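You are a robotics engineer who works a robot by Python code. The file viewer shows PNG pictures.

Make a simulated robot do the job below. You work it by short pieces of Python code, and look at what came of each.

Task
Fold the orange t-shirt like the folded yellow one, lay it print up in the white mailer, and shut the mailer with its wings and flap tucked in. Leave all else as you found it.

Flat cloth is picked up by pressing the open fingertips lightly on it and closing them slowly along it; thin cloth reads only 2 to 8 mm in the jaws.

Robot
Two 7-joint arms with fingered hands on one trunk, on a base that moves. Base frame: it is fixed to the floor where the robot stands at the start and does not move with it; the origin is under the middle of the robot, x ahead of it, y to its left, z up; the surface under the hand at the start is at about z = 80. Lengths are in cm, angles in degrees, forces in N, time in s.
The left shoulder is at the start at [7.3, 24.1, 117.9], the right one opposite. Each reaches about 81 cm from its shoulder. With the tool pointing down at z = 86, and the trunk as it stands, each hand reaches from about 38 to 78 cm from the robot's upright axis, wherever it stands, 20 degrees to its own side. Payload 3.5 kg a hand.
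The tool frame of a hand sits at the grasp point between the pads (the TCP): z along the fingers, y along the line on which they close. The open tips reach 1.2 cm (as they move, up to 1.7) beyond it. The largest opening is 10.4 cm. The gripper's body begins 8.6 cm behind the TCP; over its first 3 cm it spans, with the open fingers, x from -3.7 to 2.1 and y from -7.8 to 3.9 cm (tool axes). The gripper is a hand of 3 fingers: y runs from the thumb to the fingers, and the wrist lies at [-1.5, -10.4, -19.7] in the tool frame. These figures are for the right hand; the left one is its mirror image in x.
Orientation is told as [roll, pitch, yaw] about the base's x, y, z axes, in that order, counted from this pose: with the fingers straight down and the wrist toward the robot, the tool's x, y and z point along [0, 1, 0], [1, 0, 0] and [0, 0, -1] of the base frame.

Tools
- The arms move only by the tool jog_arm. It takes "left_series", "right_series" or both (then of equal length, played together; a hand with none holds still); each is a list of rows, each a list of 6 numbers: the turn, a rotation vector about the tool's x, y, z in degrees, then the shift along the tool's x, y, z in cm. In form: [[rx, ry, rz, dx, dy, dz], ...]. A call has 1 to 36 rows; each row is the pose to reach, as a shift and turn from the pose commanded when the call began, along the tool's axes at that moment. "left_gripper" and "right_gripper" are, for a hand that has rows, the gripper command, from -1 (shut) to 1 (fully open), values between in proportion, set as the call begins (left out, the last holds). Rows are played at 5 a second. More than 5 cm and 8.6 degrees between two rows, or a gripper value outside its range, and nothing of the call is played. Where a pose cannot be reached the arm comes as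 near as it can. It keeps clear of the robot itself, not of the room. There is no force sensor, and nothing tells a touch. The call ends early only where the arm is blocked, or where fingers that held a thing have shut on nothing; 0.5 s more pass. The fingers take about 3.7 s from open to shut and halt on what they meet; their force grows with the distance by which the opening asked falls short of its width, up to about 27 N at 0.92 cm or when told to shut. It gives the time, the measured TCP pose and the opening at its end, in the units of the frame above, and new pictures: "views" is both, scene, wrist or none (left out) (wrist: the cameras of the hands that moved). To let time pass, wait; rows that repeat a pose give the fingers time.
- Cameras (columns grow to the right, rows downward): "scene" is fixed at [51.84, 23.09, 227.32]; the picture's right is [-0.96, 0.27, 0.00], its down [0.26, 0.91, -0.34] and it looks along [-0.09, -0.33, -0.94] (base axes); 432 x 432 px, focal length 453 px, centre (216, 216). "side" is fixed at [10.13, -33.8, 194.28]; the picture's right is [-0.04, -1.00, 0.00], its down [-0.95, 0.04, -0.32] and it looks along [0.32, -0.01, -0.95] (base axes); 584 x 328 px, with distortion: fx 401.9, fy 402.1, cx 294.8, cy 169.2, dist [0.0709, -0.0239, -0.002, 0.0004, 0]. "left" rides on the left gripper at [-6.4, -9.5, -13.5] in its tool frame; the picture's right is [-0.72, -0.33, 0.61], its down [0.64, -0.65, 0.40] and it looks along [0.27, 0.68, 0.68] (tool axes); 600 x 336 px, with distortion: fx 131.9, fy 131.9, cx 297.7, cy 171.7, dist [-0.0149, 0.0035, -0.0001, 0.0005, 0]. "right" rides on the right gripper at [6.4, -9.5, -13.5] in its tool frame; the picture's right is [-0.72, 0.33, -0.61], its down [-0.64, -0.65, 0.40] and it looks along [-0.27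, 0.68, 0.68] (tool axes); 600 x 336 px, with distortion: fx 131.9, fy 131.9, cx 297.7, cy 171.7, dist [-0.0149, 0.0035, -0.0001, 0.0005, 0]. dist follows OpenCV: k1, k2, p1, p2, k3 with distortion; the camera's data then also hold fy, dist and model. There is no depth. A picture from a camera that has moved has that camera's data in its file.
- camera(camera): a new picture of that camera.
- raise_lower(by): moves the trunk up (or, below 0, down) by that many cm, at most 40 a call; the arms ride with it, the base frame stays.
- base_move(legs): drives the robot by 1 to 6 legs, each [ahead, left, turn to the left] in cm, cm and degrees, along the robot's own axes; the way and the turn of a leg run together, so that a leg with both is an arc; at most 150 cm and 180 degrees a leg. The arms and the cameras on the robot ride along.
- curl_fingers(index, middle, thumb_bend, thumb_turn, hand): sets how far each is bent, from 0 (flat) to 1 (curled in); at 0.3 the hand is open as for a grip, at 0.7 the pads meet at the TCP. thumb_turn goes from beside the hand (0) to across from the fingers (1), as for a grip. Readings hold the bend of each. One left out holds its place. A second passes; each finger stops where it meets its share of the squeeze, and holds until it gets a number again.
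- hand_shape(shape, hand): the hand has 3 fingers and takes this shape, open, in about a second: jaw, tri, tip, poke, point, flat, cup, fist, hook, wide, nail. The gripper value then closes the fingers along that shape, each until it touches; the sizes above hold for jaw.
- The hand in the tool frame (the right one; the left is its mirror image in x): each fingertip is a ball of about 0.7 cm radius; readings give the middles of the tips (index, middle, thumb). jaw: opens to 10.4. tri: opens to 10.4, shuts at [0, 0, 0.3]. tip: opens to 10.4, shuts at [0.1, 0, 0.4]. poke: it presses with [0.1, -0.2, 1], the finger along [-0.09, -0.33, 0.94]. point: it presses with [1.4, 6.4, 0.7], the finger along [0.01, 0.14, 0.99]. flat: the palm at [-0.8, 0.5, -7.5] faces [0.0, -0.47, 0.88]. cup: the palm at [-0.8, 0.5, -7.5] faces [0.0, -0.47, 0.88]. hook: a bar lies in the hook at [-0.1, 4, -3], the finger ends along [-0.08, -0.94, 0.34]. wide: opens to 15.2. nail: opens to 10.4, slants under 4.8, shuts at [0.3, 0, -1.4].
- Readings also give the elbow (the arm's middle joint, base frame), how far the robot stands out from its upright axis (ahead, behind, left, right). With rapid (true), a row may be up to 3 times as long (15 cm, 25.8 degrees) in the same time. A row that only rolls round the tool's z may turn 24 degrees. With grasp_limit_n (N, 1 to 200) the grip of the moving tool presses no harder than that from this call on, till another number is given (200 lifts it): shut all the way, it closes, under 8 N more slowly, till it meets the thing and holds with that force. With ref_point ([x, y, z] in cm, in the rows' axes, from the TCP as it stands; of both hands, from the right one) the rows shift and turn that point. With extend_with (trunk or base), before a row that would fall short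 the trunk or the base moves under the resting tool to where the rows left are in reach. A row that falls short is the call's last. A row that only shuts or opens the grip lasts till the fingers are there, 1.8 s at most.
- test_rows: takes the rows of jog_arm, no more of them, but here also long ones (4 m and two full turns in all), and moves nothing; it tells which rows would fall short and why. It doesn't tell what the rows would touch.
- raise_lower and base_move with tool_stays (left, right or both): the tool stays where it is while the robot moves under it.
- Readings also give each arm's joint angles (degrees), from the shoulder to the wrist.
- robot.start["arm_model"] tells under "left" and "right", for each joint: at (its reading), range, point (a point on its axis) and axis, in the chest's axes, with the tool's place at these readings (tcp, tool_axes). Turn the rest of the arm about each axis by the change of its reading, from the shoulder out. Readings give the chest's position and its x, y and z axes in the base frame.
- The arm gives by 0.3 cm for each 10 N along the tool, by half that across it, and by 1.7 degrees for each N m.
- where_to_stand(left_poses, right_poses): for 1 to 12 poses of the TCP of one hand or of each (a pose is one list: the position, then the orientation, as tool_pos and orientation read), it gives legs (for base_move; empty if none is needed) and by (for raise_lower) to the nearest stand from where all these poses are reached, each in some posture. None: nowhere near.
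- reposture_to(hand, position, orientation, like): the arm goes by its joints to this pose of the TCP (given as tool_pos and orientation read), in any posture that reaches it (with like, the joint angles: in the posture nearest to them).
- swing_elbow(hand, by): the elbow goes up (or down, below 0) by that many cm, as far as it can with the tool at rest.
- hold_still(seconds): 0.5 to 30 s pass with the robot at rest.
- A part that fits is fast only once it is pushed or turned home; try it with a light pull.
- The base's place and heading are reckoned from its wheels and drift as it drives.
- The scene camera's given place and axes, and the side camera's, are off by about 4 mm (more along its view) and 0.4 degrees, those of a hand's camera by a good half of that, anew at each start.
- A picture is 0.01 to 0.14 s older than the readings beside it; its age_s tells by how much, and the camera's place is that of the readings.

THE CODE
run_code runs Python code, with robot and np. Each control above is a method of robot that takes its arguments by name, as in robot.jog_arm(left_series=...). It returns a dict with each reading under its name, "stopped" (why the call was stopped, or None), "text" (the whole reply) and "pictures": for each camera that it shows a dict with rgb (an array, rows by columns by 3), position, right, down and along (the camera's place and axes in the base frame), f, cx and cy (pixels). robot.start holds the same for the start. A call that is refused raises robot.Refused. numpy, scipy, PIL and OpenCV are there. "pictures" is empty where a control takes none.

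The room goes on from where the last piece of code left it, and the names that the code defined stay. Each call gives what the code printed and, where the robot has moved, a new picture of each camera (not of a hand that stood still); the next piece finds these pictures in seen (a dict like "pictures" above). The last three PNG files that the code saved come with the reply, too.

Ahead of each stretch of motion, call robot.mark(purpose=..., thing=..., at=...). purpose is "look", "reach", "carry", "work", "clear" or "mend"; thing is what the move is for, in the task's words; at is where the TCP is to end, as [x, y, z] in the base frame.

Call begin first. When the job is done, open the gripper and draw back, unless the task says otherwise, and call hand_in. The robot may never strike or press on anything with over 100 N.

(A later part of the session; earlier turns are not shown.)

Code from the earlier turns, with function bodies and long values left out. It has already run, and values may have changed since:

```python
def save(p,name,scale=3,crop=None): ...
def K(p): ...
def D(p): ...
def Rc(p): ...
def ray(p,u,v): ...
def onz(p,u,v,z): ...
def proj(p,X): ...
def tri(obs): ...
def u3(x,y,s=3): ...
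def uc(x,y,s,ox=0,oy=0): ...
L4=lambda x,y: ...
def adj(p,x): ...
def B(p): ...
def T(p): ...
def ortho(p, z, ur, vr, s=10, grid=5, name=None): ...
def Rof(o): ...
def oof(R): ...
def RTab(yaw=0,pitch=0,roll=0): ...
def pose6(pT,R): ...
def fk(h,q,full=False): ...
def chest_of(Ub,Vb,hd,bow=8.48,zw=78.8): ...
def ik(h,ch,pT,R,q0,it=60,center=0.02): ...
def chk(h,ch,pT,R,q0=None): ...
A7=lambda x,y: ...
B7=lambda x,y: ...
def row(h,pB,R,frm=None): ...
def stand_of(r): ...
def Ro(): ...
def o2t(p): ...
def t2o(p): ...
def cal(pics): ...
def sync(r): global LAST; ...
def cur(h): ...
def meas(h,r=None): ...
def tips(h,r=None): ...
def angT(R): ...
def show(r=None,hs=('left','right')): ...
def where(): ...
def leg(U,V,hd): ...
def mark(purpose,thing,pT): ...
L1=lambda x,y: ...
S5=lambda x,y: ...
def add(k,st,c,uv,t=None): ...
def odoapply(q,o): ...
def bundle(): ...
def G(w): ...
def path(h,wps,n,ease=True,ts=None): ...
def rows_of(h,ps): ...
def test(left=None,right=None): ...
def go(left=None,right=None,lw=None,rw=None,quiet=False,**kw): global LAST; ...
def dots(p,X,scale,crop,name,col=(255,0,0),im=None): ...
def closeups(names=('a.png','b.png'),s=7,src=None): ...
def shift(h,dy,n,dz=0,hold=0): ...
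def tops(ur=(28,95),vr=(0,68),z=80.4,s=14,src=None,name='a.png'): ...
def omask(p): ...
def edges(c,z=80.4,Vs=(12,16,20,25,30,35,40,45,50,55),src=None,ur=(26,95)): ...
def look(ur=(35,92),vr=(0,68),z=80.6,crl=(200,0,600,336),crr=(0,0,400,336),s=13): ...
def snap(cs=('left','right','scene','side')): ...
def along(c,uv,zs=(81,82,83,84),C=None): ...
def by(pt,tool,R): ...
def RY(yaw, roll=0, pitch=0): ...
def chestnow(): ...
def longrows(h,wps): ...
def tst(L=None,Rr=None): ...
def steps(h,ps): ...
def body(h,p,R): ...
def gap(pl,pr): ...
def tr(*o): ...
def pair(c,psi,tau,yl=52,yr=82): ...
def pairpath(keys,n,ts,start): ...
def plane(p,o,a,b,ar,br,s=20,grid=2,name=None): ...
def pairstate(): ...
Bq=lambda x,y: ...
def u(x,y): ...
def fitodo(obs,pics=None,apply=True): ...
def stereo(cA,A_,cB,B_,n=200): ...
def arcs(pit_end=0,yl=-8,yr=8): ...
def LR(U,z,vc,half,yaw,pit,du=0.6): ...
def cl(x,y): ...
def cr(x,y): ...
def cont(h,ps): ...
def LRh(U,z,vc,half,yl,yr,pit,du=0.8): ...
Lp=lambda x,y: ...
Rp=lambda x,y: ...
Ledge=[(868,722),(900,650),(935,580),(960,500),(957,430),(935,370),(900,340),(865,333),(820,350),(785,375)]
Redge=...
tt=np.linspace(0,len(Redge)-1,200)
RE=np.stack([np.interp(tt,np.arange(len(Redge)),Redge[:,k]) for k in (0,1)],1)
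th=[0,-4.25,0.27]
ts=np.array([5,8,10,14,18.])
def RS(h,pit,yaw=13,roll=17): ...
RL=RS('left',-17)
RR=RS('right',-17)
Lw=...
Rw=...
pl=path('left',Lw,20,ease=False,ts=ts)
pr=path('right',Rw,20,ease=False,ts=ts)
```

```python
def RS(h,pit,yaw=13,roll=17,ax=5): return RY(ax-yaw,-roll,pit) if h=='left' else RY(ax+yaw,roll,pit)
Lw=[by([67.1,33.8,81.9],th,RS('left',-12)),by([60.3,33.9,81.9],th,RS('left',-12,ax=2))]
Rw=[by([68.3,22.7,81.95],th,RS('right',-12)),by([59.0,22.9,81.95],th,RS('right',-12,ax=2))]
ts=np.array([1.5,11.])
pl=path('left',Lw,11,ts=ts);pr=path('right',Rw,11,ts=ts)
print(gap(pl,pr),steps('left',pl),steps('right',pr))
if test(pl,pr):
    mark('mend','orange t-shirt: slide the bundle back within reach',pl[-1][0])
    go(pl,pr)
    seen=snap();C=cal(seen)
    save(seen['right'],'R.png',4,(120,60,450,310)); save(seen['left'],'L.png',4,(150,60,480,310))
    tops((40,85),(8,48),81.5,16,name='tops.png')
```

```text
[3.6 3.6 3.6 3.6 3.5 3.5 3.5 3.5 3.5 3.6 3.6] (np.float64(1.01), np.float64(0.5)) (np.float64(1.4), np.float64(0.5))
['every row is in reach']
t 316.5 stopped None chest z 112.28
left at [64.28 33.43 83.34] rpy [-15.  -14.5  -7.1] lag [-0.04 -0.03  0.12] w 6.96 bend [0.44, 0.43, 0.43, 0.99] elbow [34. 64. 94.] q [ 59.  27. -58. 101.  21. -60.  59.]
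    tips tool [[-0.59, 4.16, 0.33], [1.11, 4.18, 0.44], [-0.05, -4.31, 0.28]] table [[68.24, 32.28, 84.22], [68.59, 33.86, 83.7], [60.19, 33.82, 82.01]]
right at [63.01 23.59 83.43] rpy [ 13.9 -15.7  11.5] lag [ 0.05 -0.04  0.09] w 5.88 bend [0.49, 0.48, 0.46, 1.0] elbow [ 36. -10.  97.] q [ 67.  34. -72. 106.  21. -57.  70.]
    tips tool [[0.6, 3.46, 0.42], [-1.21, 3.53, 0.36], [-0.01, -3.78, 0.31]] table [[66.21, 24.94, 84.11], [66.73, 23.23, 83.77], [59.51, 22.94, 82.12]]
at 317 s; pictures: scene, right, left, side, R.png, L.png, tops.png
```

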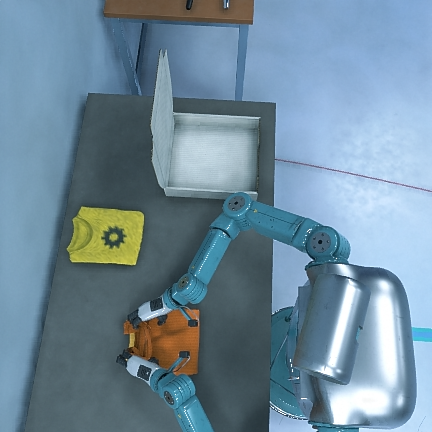

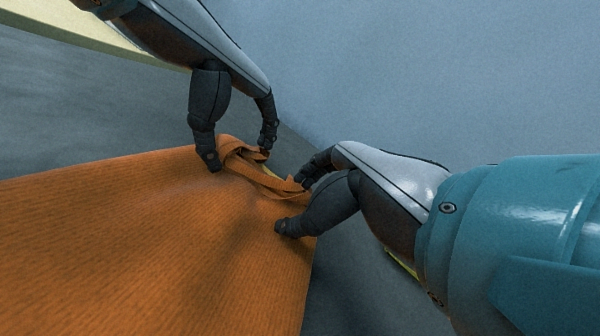

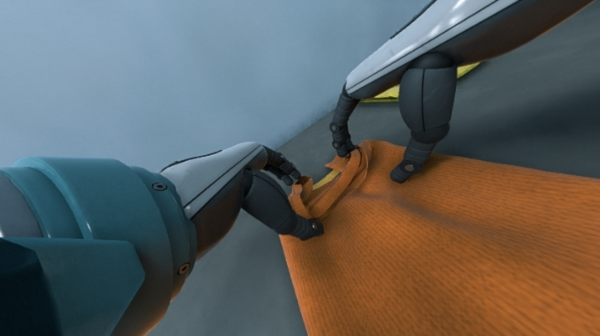

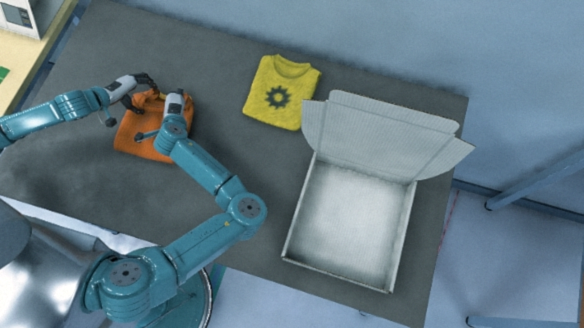

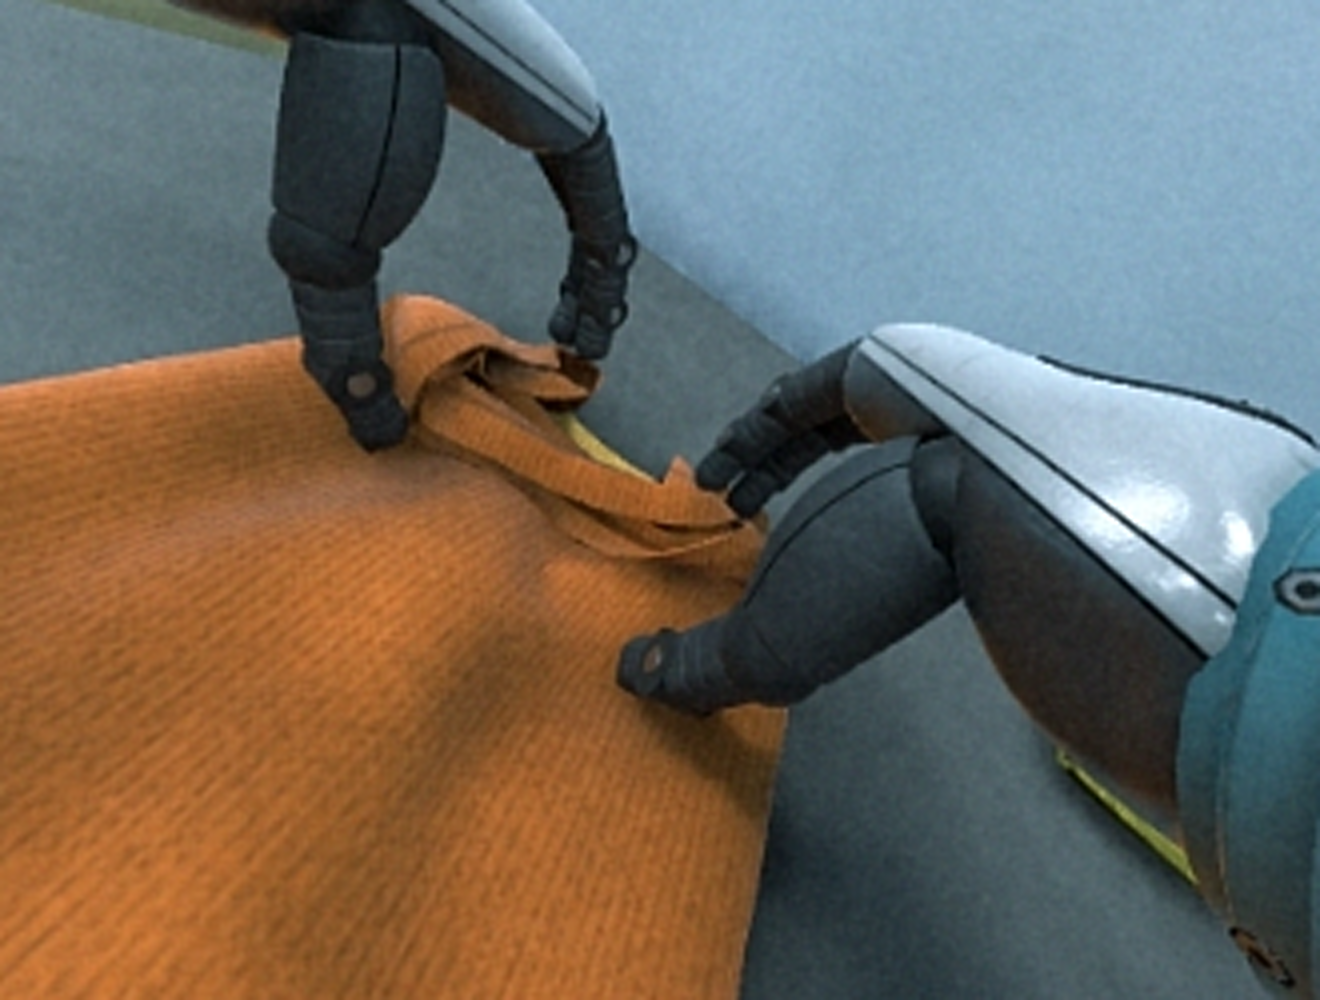

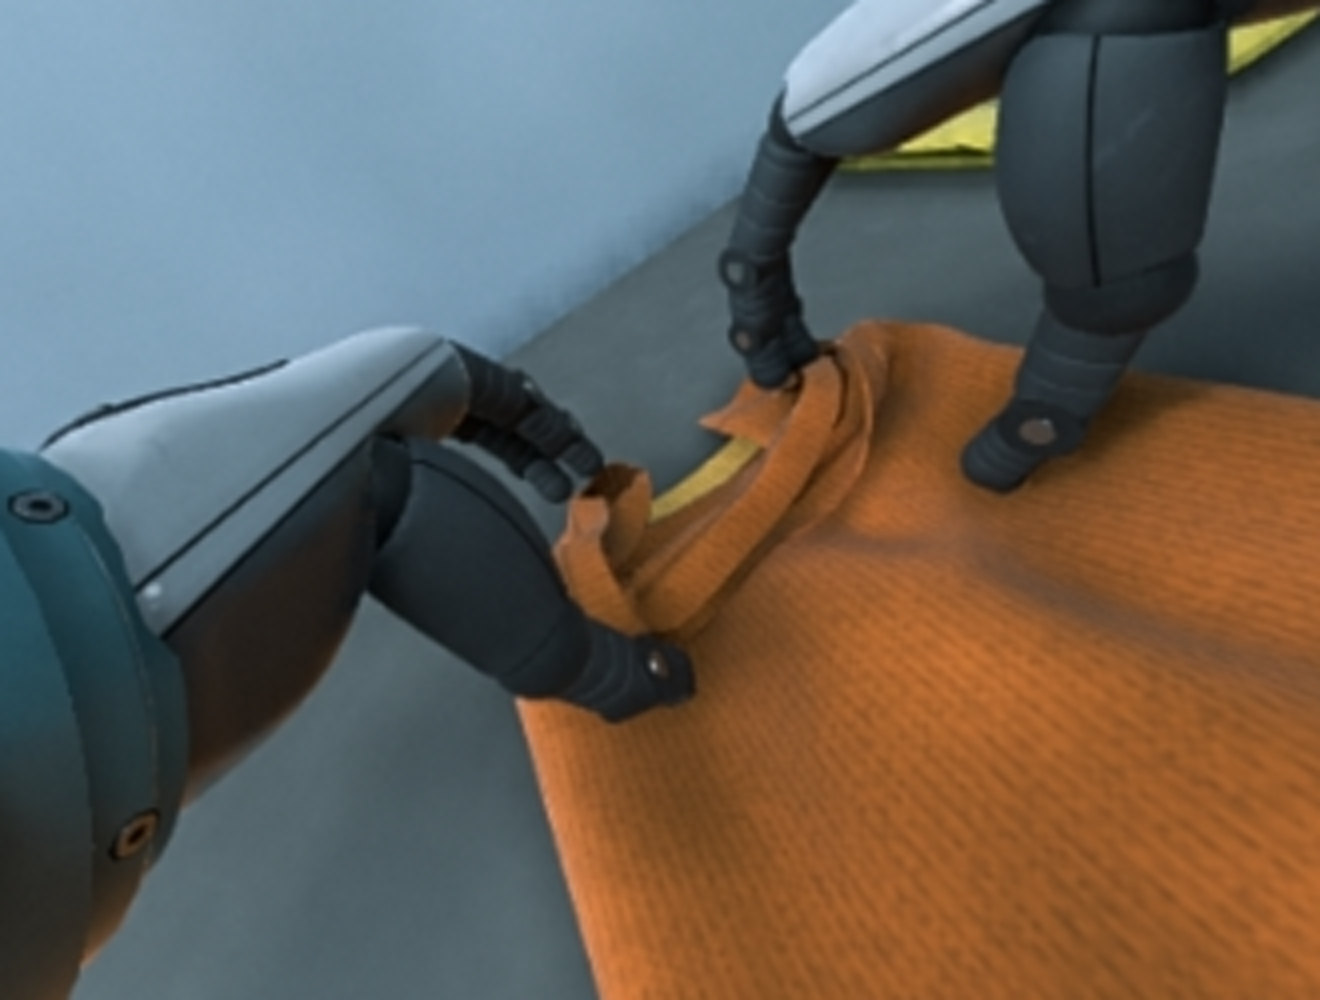

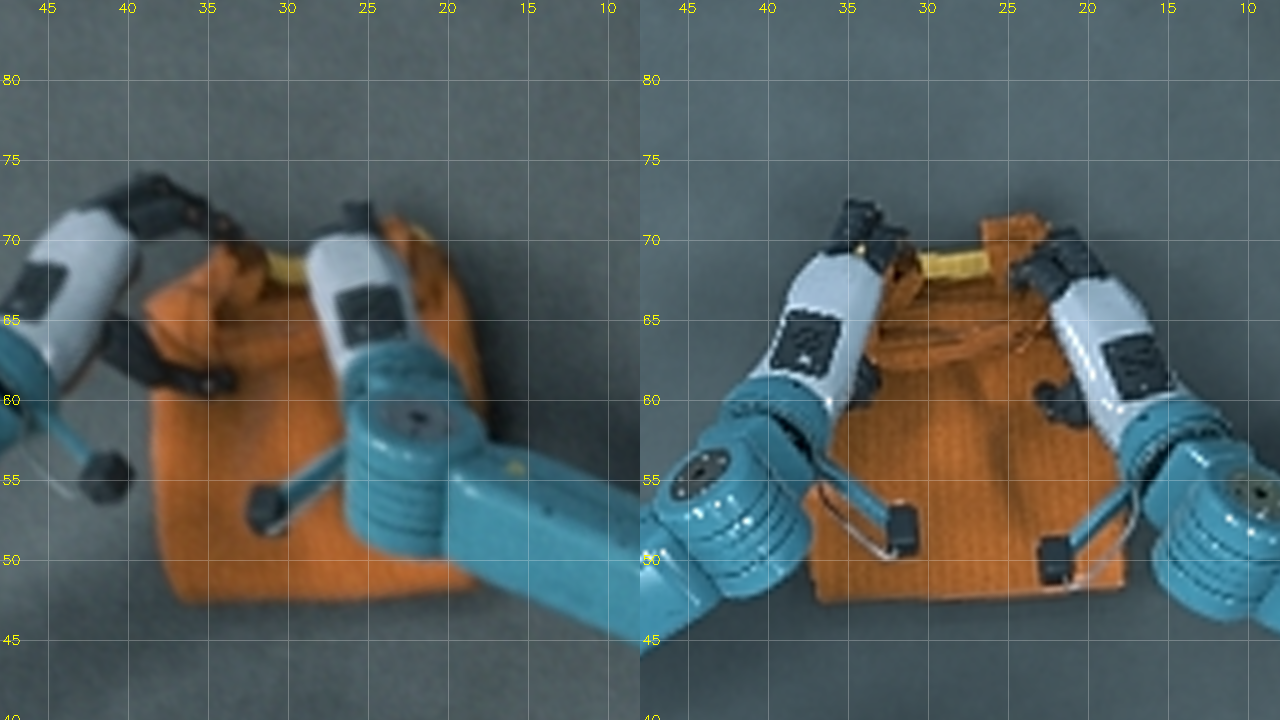

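```python
def RS(h,pit,yaw=13,roll=17,ax=5): return RY(ax-yaw,-roll,pit) if h=='left' else RY(ax+yaw,roll,pit)
fL=[0.25,5.8,0.35];fR=[-0.25,5.8,0.35]
RL=RS('left',9.5,14,10,2.3);RR=RS('right',9.5,14,10,2.3)
gl=by([72.0,33.3,81.15],fL,RL);gr=by([72.9,22.9,81.15],fR,RR)
pl0,_=cur('left');pr0,_=cur('right')
Lw=[(pl0+[0.5,0.1,1.3],RS('left',-10,13,16,2)),(gl[0]+[0,0,2.6],RS('left',0,14,12,2.3)),gl]
Rw=[(pr0+[0.7,-0.2,1.5],RS('right',-10,13,16,2)),(gr[0]+[0,0,3.0],RS('right',0,14,12,2.3)),gr]
ts=np.array([2.5,7,11.])
pl=path('left',Lw,11,ts=ts);pr=path('right',Rw,11,ts=ts)
print(gap(pl,pr),steps('left',pl),steps('right',pr))
t6=[0,-5.9,0.2]
for (p,R),(q,S) in list(zip(pl,pr)):
    print((p+T(R@np.array(t6))).round(1),(p+T(R@np.array(fL))).round(1),'|',(q+T(S@np.array(t6))).round(1),(q+T(S@np.array(fR))).round(1))
print(test(pl,pr))
for pit in(8,15):
    a=([68.3,34.2,81.9],RS('left',pit,14,10,2.3));b=([69.2,22.0,81.9],RS('right',pit,14,10,2.3));print(gap([a],[b]));tst([a],[b])
```

```text
[3.6 3.6 3.7 4.1 5.1 6.  6.1 5.9 5.8 5.8 5.7] (np.float64(0.77), np.float64(3.45)) (np.float64(1.59), np.float64(3.48))
[58.8 34.1 82. ] [70.1 32.9 84.7] | [57.5 22.5 82.1] [68.7 24.6 85. ]
[58.9 34.2 82.6] [70.3 32.9 85.1] | [57.7 22.4 82.8] [68.9 24.5 85.5]
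[59.2 34.3 83.1] [70.5 32.9 85.4] | [58.1 22.3 83.3] [69.3 24.5 85.8]
[59.5 34.6 83.4] [71.  33.  85.3] | [58.9 21.8 83.6] [70.2 24.1 85.8]
[60.1 35.  83.8] [71.6 33.2 85.2] | [60.3 20.8 84. ] [71.6 23.5 85.6]
[60.5 35.4 84.2] [72.  33.4 84.9] | [61.4 20.  84.4] [72.7 22.9 85.3]
[60.6 35.6 84.5] [72.1 33.4 84.6] | [61.7 19.7 84.7] [73.  22.8 85. ]
[60.6 35.7 84.3] [72.1 33.4 83.9] | [61.7 19.6 84.4] [73.  22.8 84.2]
[60.6 35.7 83.8] [72.1 33.3 82.9] | [61.7 19.6 83.8] [73.  22.9 83.1]
[60.7 35.7 83.3] [72.  33.3 81.9] | [61.8 19.6 83.2] [72.9 22.9 82. ]
[60.7 35.8 82.8] [72.  33.3 81.2] | [61.8 19.6 82.6] [72.9 22.9 81.2]
['every row is in reach']
True
[4.7]
['every row is in reach']
[5.]
['every row is in reach']
at 317 s; pictures: scene, side
```

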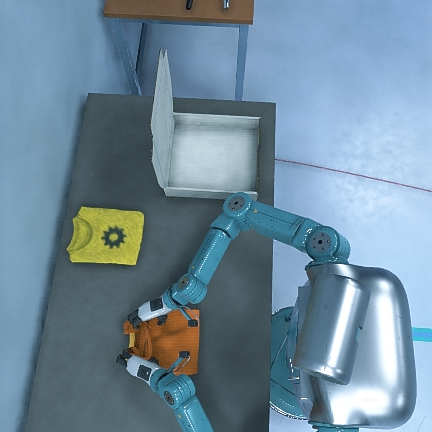

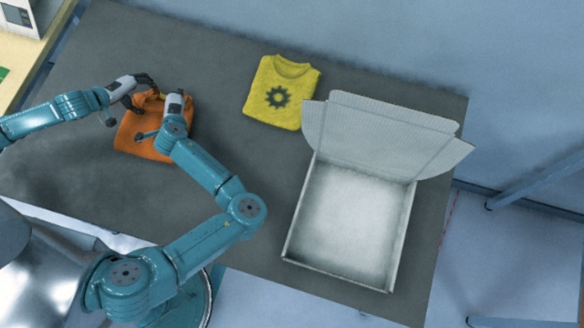

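```python
RL=RS('left',10,7,12,2.3);RR=RS('right',10,7,12,2.3)
gl=by([72.0,33.5,81.18],fL,RL);gr=by([72.9,23.0,81.18],fR,RR)
Lw=[(pl0+[0.5,0.1,1.3],RS('left',-10,12,16,2)),(gl[0]+[0,0,2.4],RS('left',0,8,13,2.3)),gl]
Rw=[(pr0+[0.7,-0.2,1.5],RS('right',-10,12,16,2)),(gr[0]+[0,0,2.8],RS('right',0,8,13,2.3)),gr]
pl=path('left',Lw,11,ts=ts);pr=path('right',Rw,11,ts=ts)
print(gap(pl,pr),steps('left',pl),steps('right',pr))
if test(pl,pr) and gap(pl,pr).min()>1.5:
    mark('reach','orange t-shirt shoulders and hem',gl[0])
    go(pl,pr,10.2,10.2)
    seen=snap();C=cal(seen)
    save(seen['right'],'R.png',4,(120,60,450,310)); save(seen['left'],'L.png',4,(150,60,480,310))
    tops((40,85),(8,48),81.5,16,name='tops.png')
```

```text
[3.5 3.4 3.3 3.3 3.3 3.4 3.2 3.1 3.  3.  3.1] (np.float64(0.71), np.float64(3.56)) (np.float64(1.43), np.float64(3.49))
['every row is in reach']
t 319.3 stopped None chest z 112.23
left at [66.26 33.96 82.59] rpy [-13.1   8.5  -7. ] lag [-0.09 -0.04  0.13] w 9.75 bend [0.31, 0.31, 0.34, 0.97] elbow [39. 59. 98.] q [ 72.  18. -58.  77.  47. -73.  45.]
    tips tool [[-0.58, 5.69, 0.4], [1.07, 5.79, 0.39], [0.03, -5.93, 0.2]] table [[71.73, 32.63, 81.49], [71.97, 34.22, 81.12], [60.41, 34.67, 83.27]]
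right at [67.28 22.04 82.44] rpy [13.7  7.7 11.2] lag [-0.   -0.    0.09] w 9.57 bend [0.32, 0.31, 0.34, 0.98] elbow [ 41.  -5. 102.] q [ 80.  23. -71.  76.  57. -64.  47.]
    tips tool [[0.62, 5.76, 0.3], [-1.09, 5.78, 0.37], [-0.01, -5.92, 0.22]] table [[72.73, 23.81, 81.52], [73.01, 22.19, 81.05], [61.49, 20.94, 83.02]]
at 321 s; pictures: scene, right, left, side, R.png, L.png, tops.png
```

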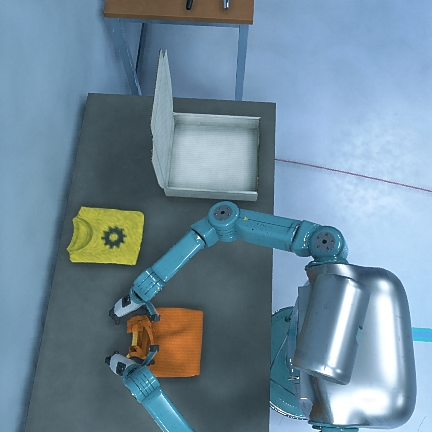

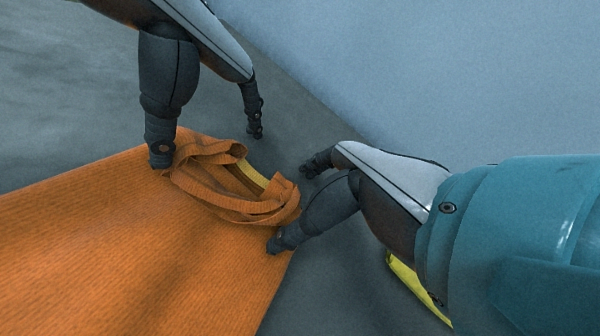

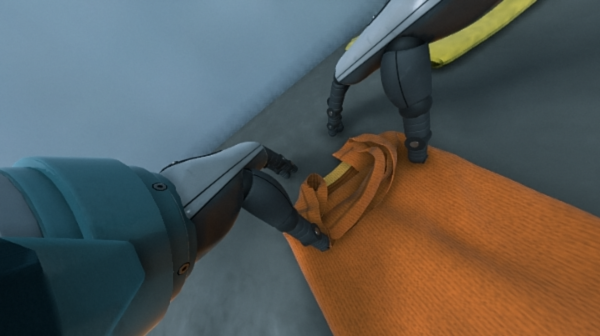

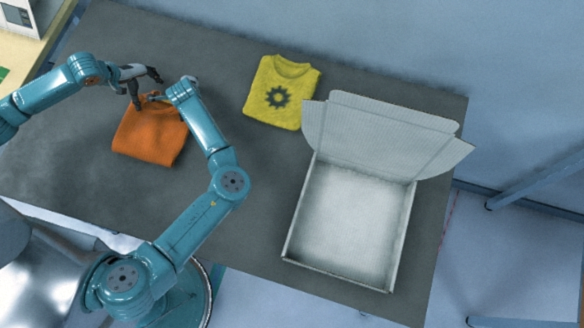

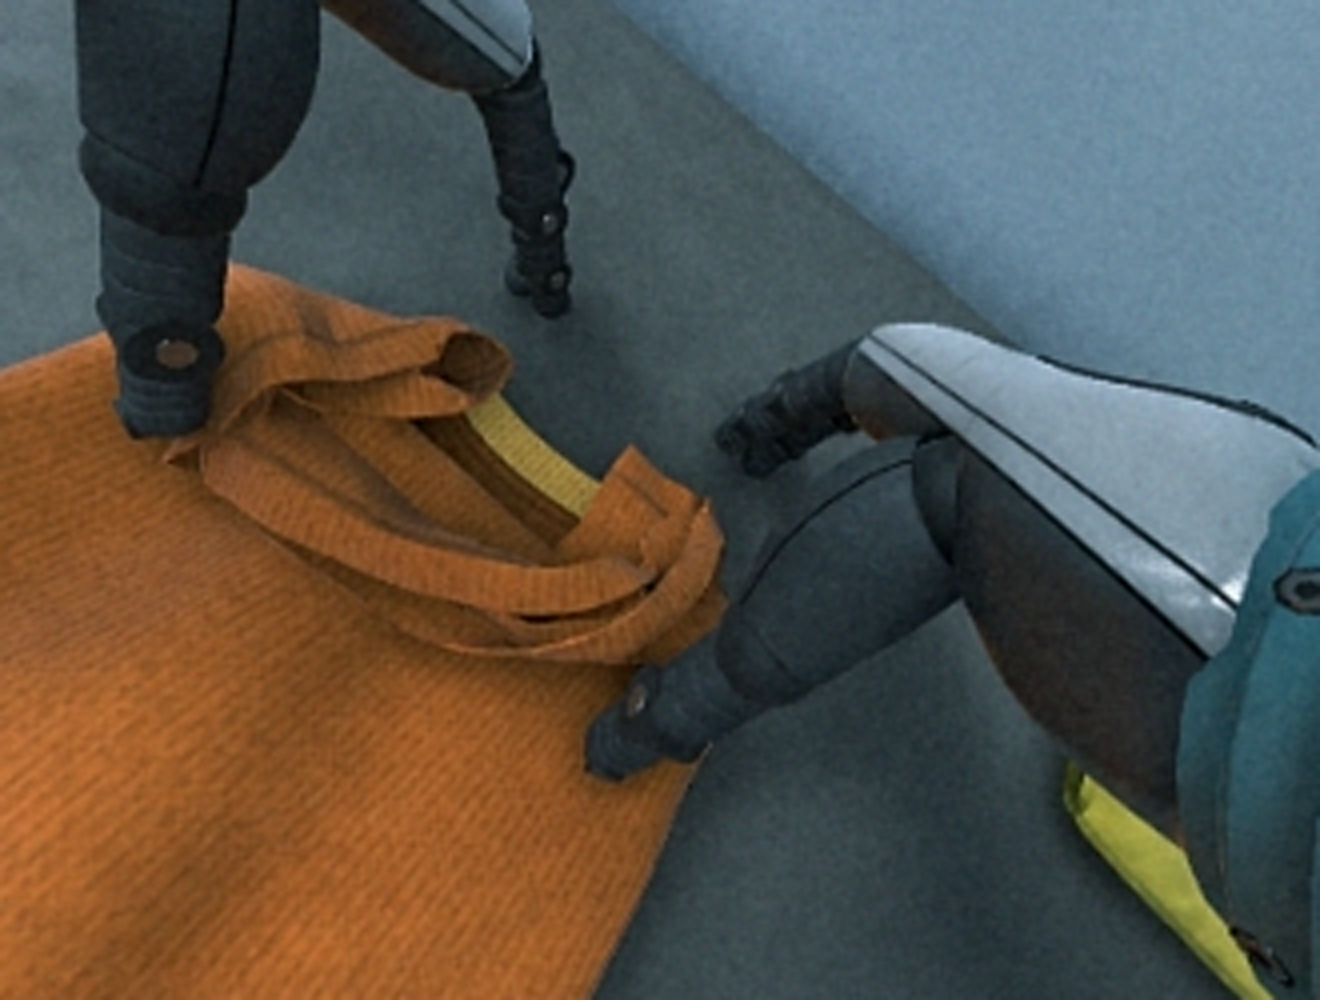

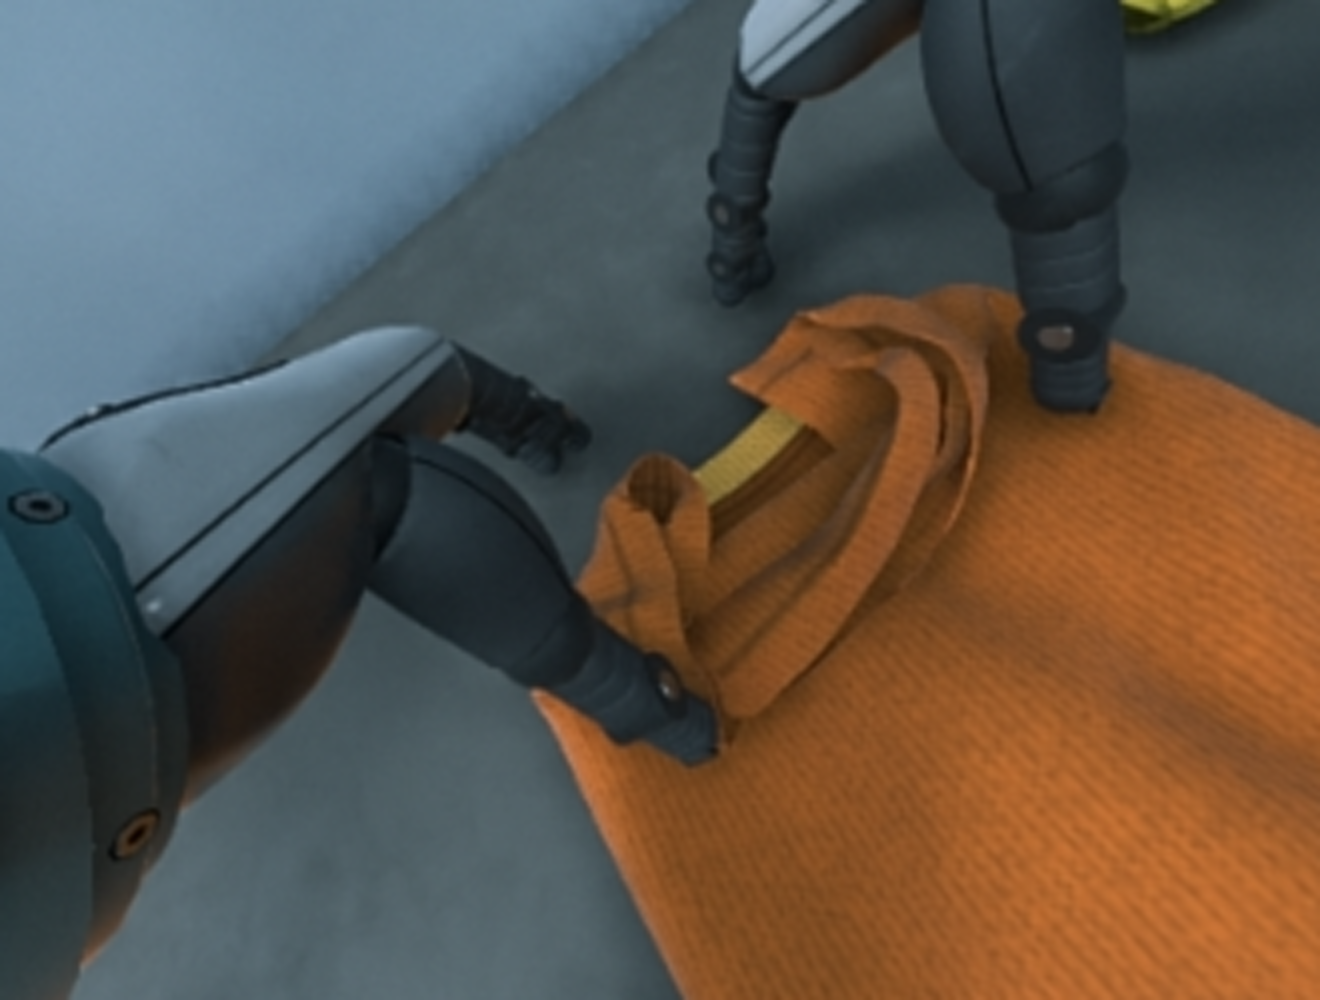

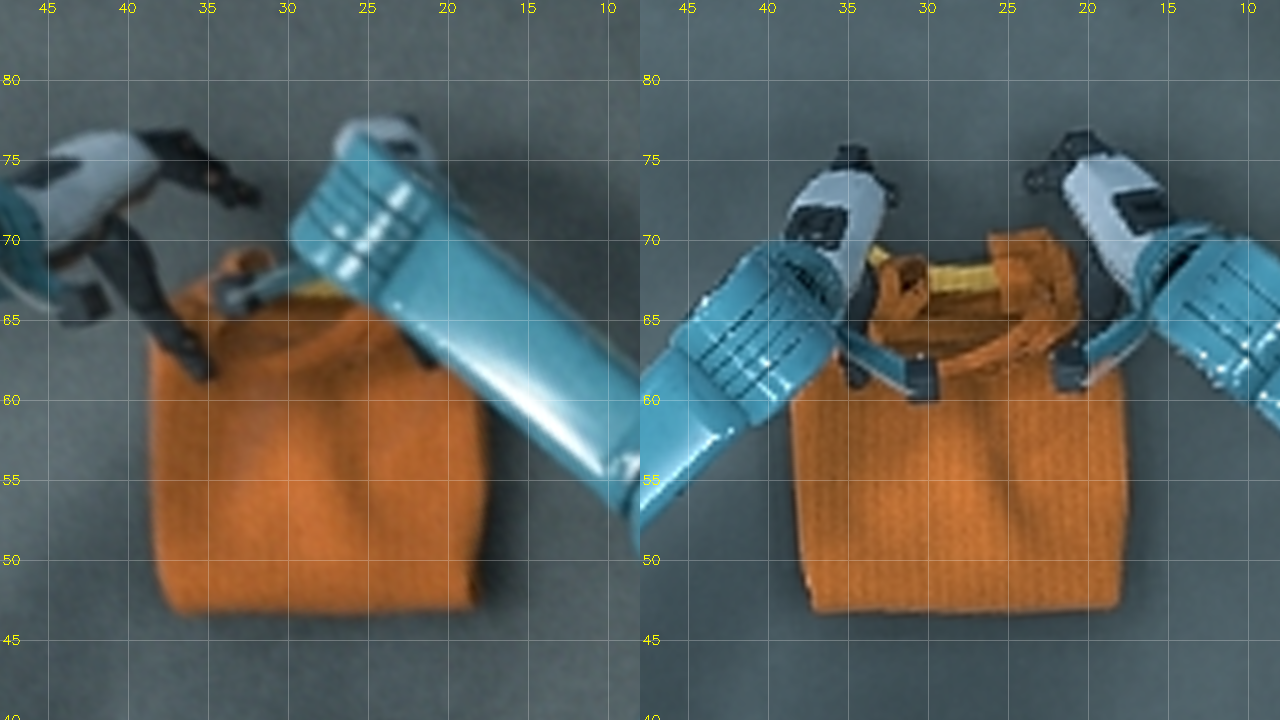

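```python
Lp=lambda x,y:('left',uc(x,y,4,150,60));Rp=lambda x,y:('right',uc(x,y,4,120,60))
for n,l,r in[('Lcorner curled',(728,745),(165,460)),('L seam top',(660,455),(512,360)),('R seam',(730,380),(632,447)),('R2',(800,315),(705,498))]:
    print(n,tr(Lp(*l),Rp(*r)))
RL=RS('left',4,7,12,1);RR=RS('right',4.5,5,12,1)
gl=by([69.6,33.1,81.18],fL,RL);gr=by([71.0,23.3,81.18],fR,RR)
Lw=[(gl[0]+[0.2,0,0.5],RS('left',9,7,12,1)),gl];Rw=[(gr[0]+[0.2,0,0.5],RS('right',9,5,12,1)),gr]
pl=path('left',Lw,6,ts=np.array([3.5,6]));pr=path('right',Rw,6,ts=np.array([3.5,6]))
print(gap(pl,pr),steps('left',pl),steps('right',pr))
for (p,R),(q,S) in list(zip(pl,pr)):
    print((p+T(R@np.array(t6))).round(1),(p+T(R@np.array(fL))).round(1),'|',(q+T(S@np.array(t6))).round(1),(q+T(S@np.array(fR))).round(1))
```

```text
Lcorner curled (array([59.71, 34.17, 82.05]), [0.1, 0.1])
L seam top (array([67.71, 30.64, 83.15]), [0.09, 0.09])
R seam (array([70.13, 26.32, 80.08]), [0.01, 0.01])
R2 (array([70.02, 22.82, 80.92]), [0.01, 0.01])
[2.7 2.1 1.7 1.6 1.5 1.4] (np.float64(0.87), np.float64(2.26)) (np.float64(0.73), np.float64(2.1))
[59.8 34.6 83.1] [71.3 33.3 81.2] | [61.  21.3 83. ] [72.4 23.1 81.2]
[59.  34.5 83.1] [70.5 33.1 81.2] | [60.3 21.7 83. ] [71.7 23.3 81.2]
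[58.3 34.4 83. ] [69.8 33.  81.2] | [59.7 22.  83. ] [71.2 23.4 81.2]
[58.1 34.3 82.8] [69.6 33.  81.2] | [59.5 22.1 82.9] [71.  23.4 81.2]
[58.  34.3 82.3] [69.6 33.1 81.2] | [59.4 22.1 82.4] [71.  23.3 81.2]
[58.  34.3 81.9] [69.6 33.1 81.2] | [59.4 22.1 82. ] [71.  23.3 81.2]
at 321 s; pictures: none, as the robot has not moved
```

```python
RL=RS('left',4.3,7,15,1);RR=RS('right',5,6,15,1)
gl=by([69.6,33.1,81.22],fL,RL);gr=by([71.0,23.3,81.22],fR,RR)
Lw=[(gl[0]+[0.1,0,0.55],RS('left',9.5,7,14,1)),gl];Rw=[(gr[0]+[0.1,0,0.5],RS('right',9.5,6,14,1)),gr]
pl=path('left',Lw,6,ts=np.array([3.5,6]));pr=path('right',Rw,6,ts=np.array([3.5,6]))
print(gap(pl,pr))
mark('work','orange t-shirt: turn the hem lip forward',[67.5,33.6,82])
go(pl,pr)
seen=snap();C=cal(seen)
save(seen['right'],'R.png',4,(120,60,450,310)); save(seen['left'],'L.png',4,(150,60,480,310))
tops((40,85),(8,48),81.5,16,name='tops.png')
```

```text
[3.  3.  3.1 3.2 3.3 3.3]
t 323.2 stopped None chest z 112.23
left at [63.75 33.61 81.99] rpy [-15.6   2.6  -7.1] lag [-0.1  -0.04  0.11] w 9.75 bend [0.31, 0.31, 0.34, 0.97] elbow [36. 62. 96.] q [ 65.  23. -58.  90.  40. -70.  52.]
    tips tool [[-0.58, 5.69, 0.4], [1.07, 5.79, 0.39], [0.03, -5.93, 0.2]] table [[69.3, 32.25, 81.5], [69.58, 33.82, 81.06], [57.86, 34.32, 82.06]]
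right at [65.29 22.63 81.97] rpy [15.5  3.   8. ] lag [ 0.02 -0.    0.04] w 9.57 bend [0.32, 0.31, 0.34, 0.98] elbow [ 39.  -7. 100.] q [ 75.  27. -72.  88.  48. -62.  59.]
    tips tool [[0.62, 5.76, 0.3], [-1.09, 5.78, 0.37], [-0.01, -5.92, 0.22]] table [[70.88, 24.1, 81.55], [71.1, 22.49, 81.02], [59.41, 21.86, 82.07]]
at 325 s; pictures: scene, right, left, side, R.png, L.png, tops.png
```

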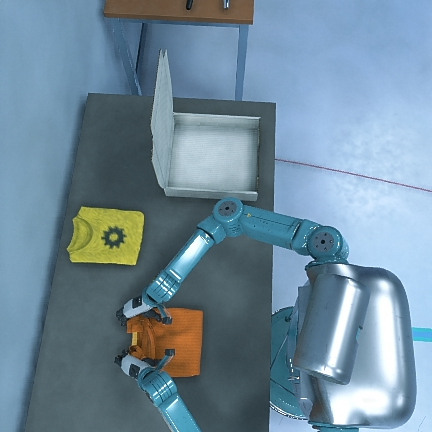

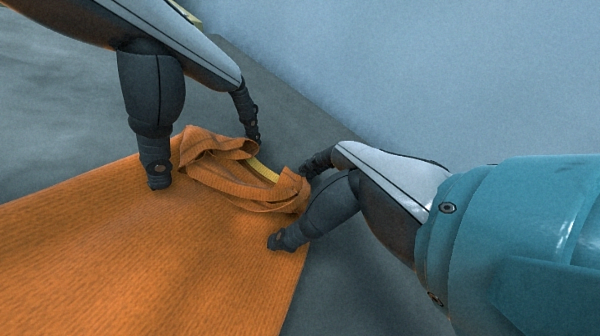

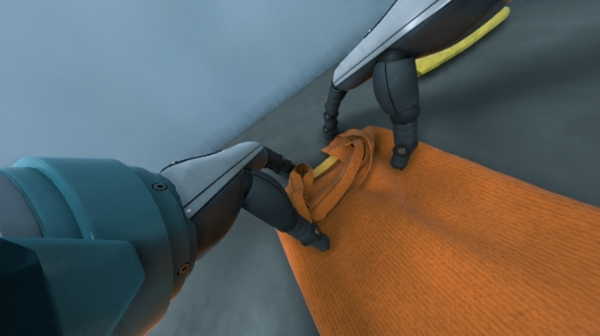

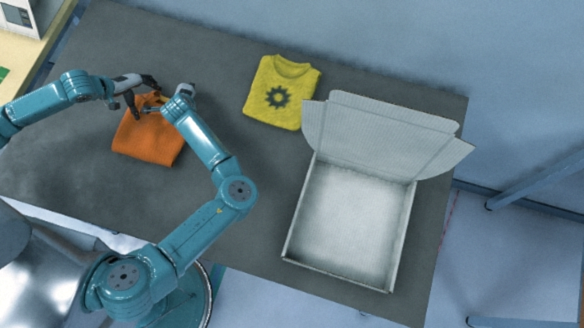

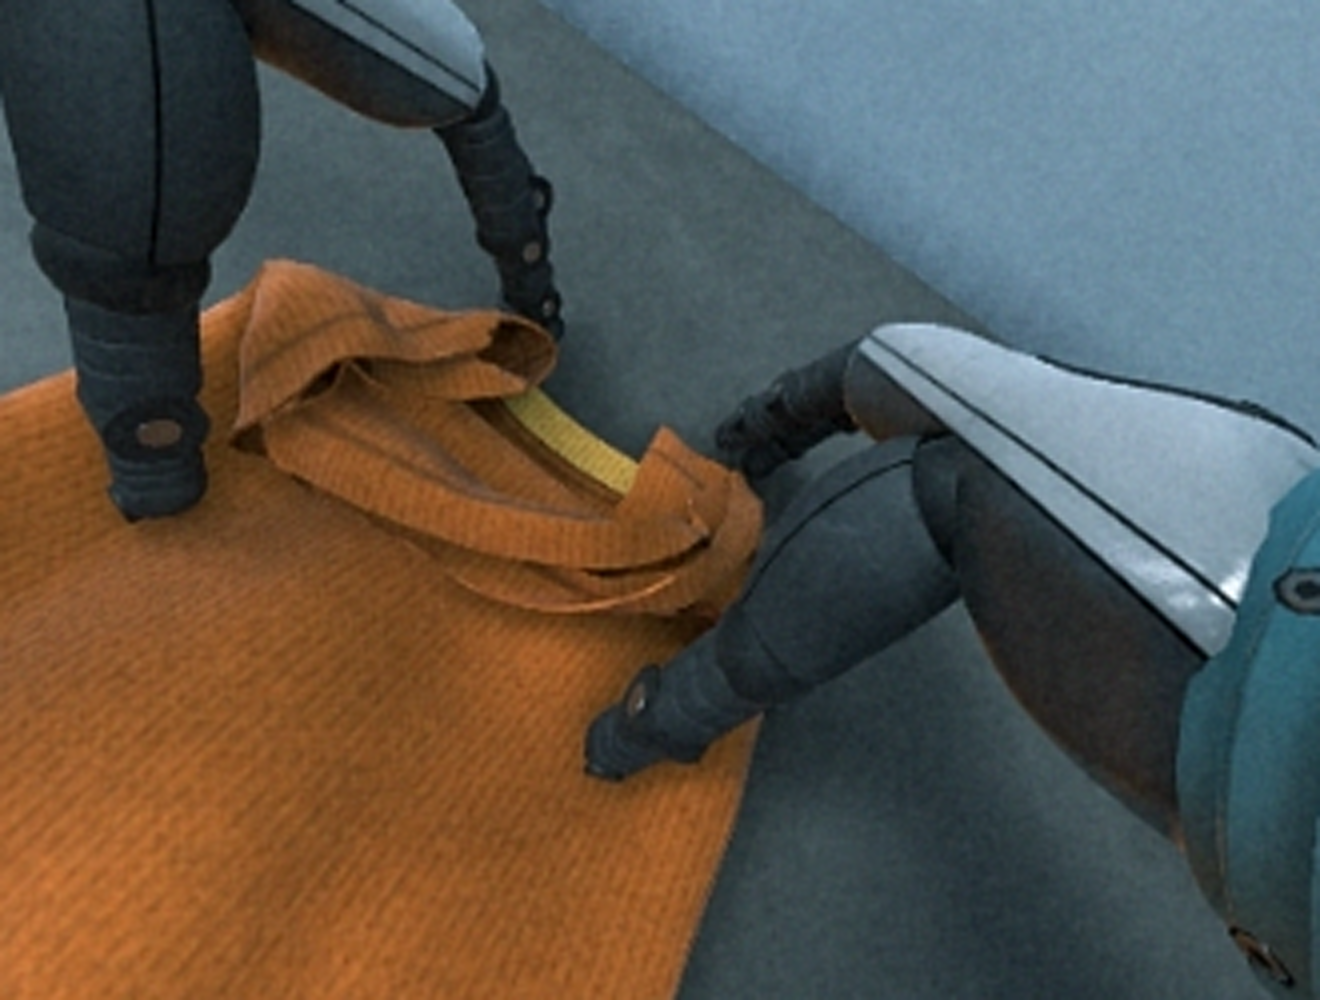

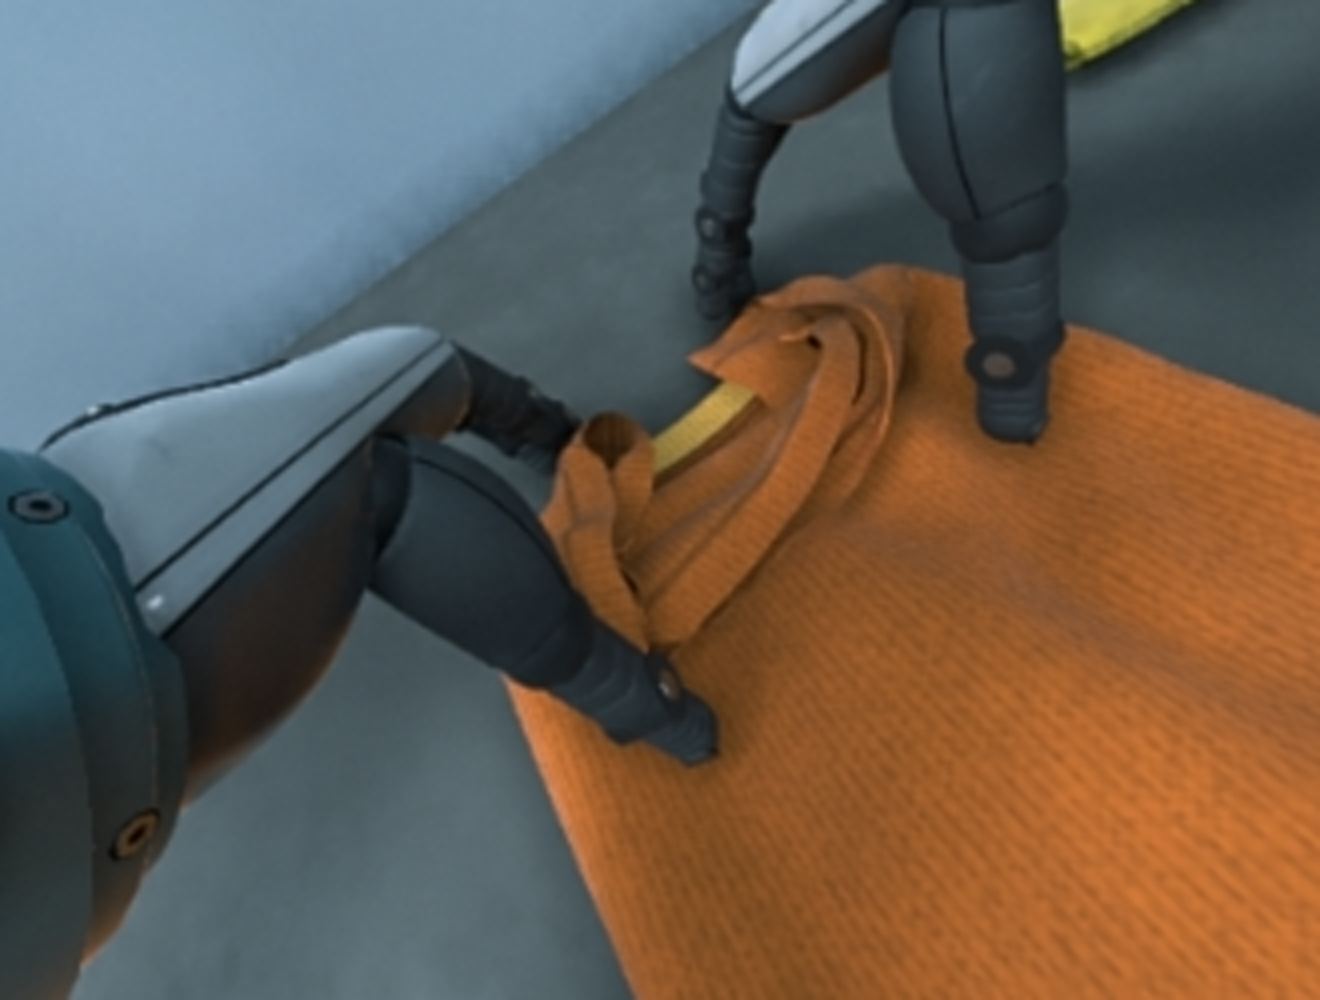

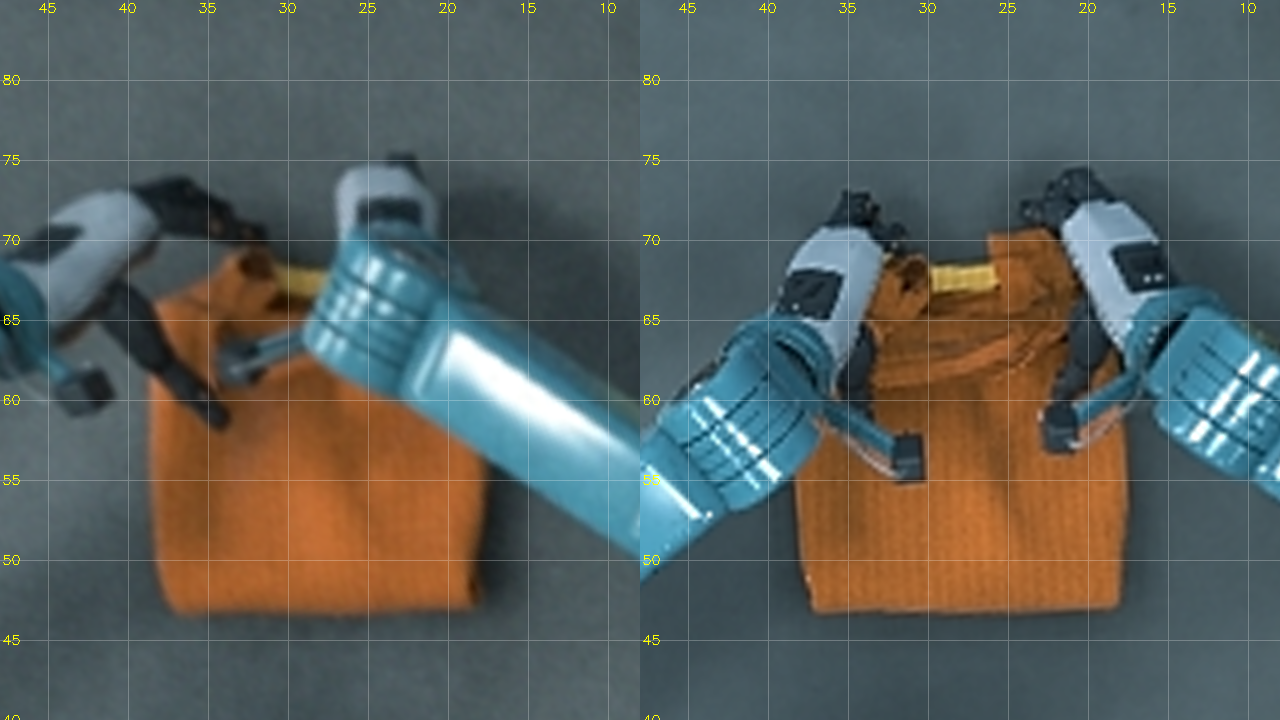

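```python
n=13
pl=[];pr=[]
for i in range(1,n+1):
    w=max(3.5,9.7-2.8*0.2*i);y=w/2+0.85;d=2*y
    zl=np.interp(i,[0,3,7,11,13],[82.0,82.05,82.8,82.7,82.6]);zr=np.interp(i,[0,2,7,11,13],[82.0,82.8,83.0,82.7,82.6])
    pL=np.degrees(np.arcsin((zl-81.22-0.15)/d))/np.cos(np.radians(15))+0.8;pR=np.degrees(np.arcsin((zr-81.22-0.15)/d))/np.cos(np.radians(15))+0.8
    pl.append(by([69.6,33.1+0.7*i/n,81.22],[0.25,y,0.37],RS('left',pL,7,15,1)));pr.append(by([71.0-0.3*i/n,23.3-0.5*i/n,81.22],[-0.25,y,0.37],RS('right',pR,6,15,1)))
    print(i,round(w,1),round(pL,1),(pl[-1][0]+T(pl[-1][1]@np.array([0,-y,.25]))).round(1),round(pR,1),(pr[-1][0]+T(pr[-1][1]@np.array([0,-y,.25]))).round(1))
print(gap(pl,pr),steps('left',pl),steps('right',pr))
if test(pl,pr):
    go(pl,pr,3.5,3.5)
    seen=snap();C=cal(seen)
    save(seen['right'],'R.png',4,(120,60,450,310)); save(seen['left'],'L.png',4,(150,60,480,310))
    tops((40,85),(8,48),81.5,16,name='tops.png')
```

```text
1 9.1 4.3 [58.8 34.3 81.9] 6.4 [60.3 21.9 82.2]
2 8.6 4.6 [59.4 34.3 81.9] 9.1 [60.9 21.8 82.6]
3 8.0 5.0 [60.  34.3 81.9] 9.8 [61.4 21.8 82.7]
4 7.5 6.4 [60.5 34.3 82.1] 10.6 [62.  21.8 82.7]
5 6.9 8.1 [61.1 34.3 82.3] 11.5 [62.5 21.9 82.8]
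6 6.3 10.0 [61.7 34.4 82.5] 12.6 [63.1 21.9 82.8]
7 5.8 12.2 [62.3 34.4 82.7] 13.8 [63.6 21.9 82.9]
8 5.2 12.9 [62.9 34.4 82.7] 14.2 [64.2 21.9 82.8]
9 4.7 13.8 [63.5 34.4 82.7] 14.7 [64.7 22.  82.8]
10 4.1 14.8 [64.  34.4 82.7] 15.3 [65.2 22.  82.7]
11 3.5 16.0 [64.6 34.4 82.7] 16.0 [65.8 22.1 82.6]
12 3.5 15.6 [64.6 34.4 82.6] 15.6 [65.8 22.1 82.6]
13 3.5 15.0 [64.6 34.5 82.6] 15.0 [65.7 22.1 82.5]
[3.5 3.9 4.  4.1 4.1 4.2 4.3 4.4 4.4 4.4 4.5 4.5 4.6] (np.float64(0.38), np.float64(2.21)) (np.float64(0.4), np.float64(2.63))
['every row is in reach']
t 330.2 stopped None chest z 112.23
left at [67.14 34.08 82.3 ] rpy [-17.   12.6 -10. ] lag [-0.03 -0.01  0.09] w 1.71 bend [0.64, 0.64, 0.64, 1.0] elbow [39. 58. 99.] q [ 73.  15. -56.  68.  54. -72.  36.]
    tips tool [[-0.62, 1.45, 0.34], [1.14, 1.53, 0.43], [-0.04, -1.5, 0.34]] table [[68.39, 33.15, 81.84], [68.62, 34.79, 81.24], [65.61, 34.21, 82.32]]
right at [68.33 22.46 82.28] rpy [17.3 12.7 10.8] lag [ 0.06 -0.    0.08] w 1.65 bend [0.64, 0.63, 0.63, 1.0] elbow [ 42.  -3. 102.] q [ 80.  19. -69.  66.  64. -65.  40.]
    tips tool [[0.6, 1.36, 0.45], [-1.14, 1.62, 0.41], [-0.03, -1.68, 0.27]] table [[69.45, 23.4, 81.74], [69.91, 21.78, 81.21], [66.66, 22.2, 82.39]]
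at 330 s; pictures: scene, right, left, side, R.png, L.png, tops.png
```

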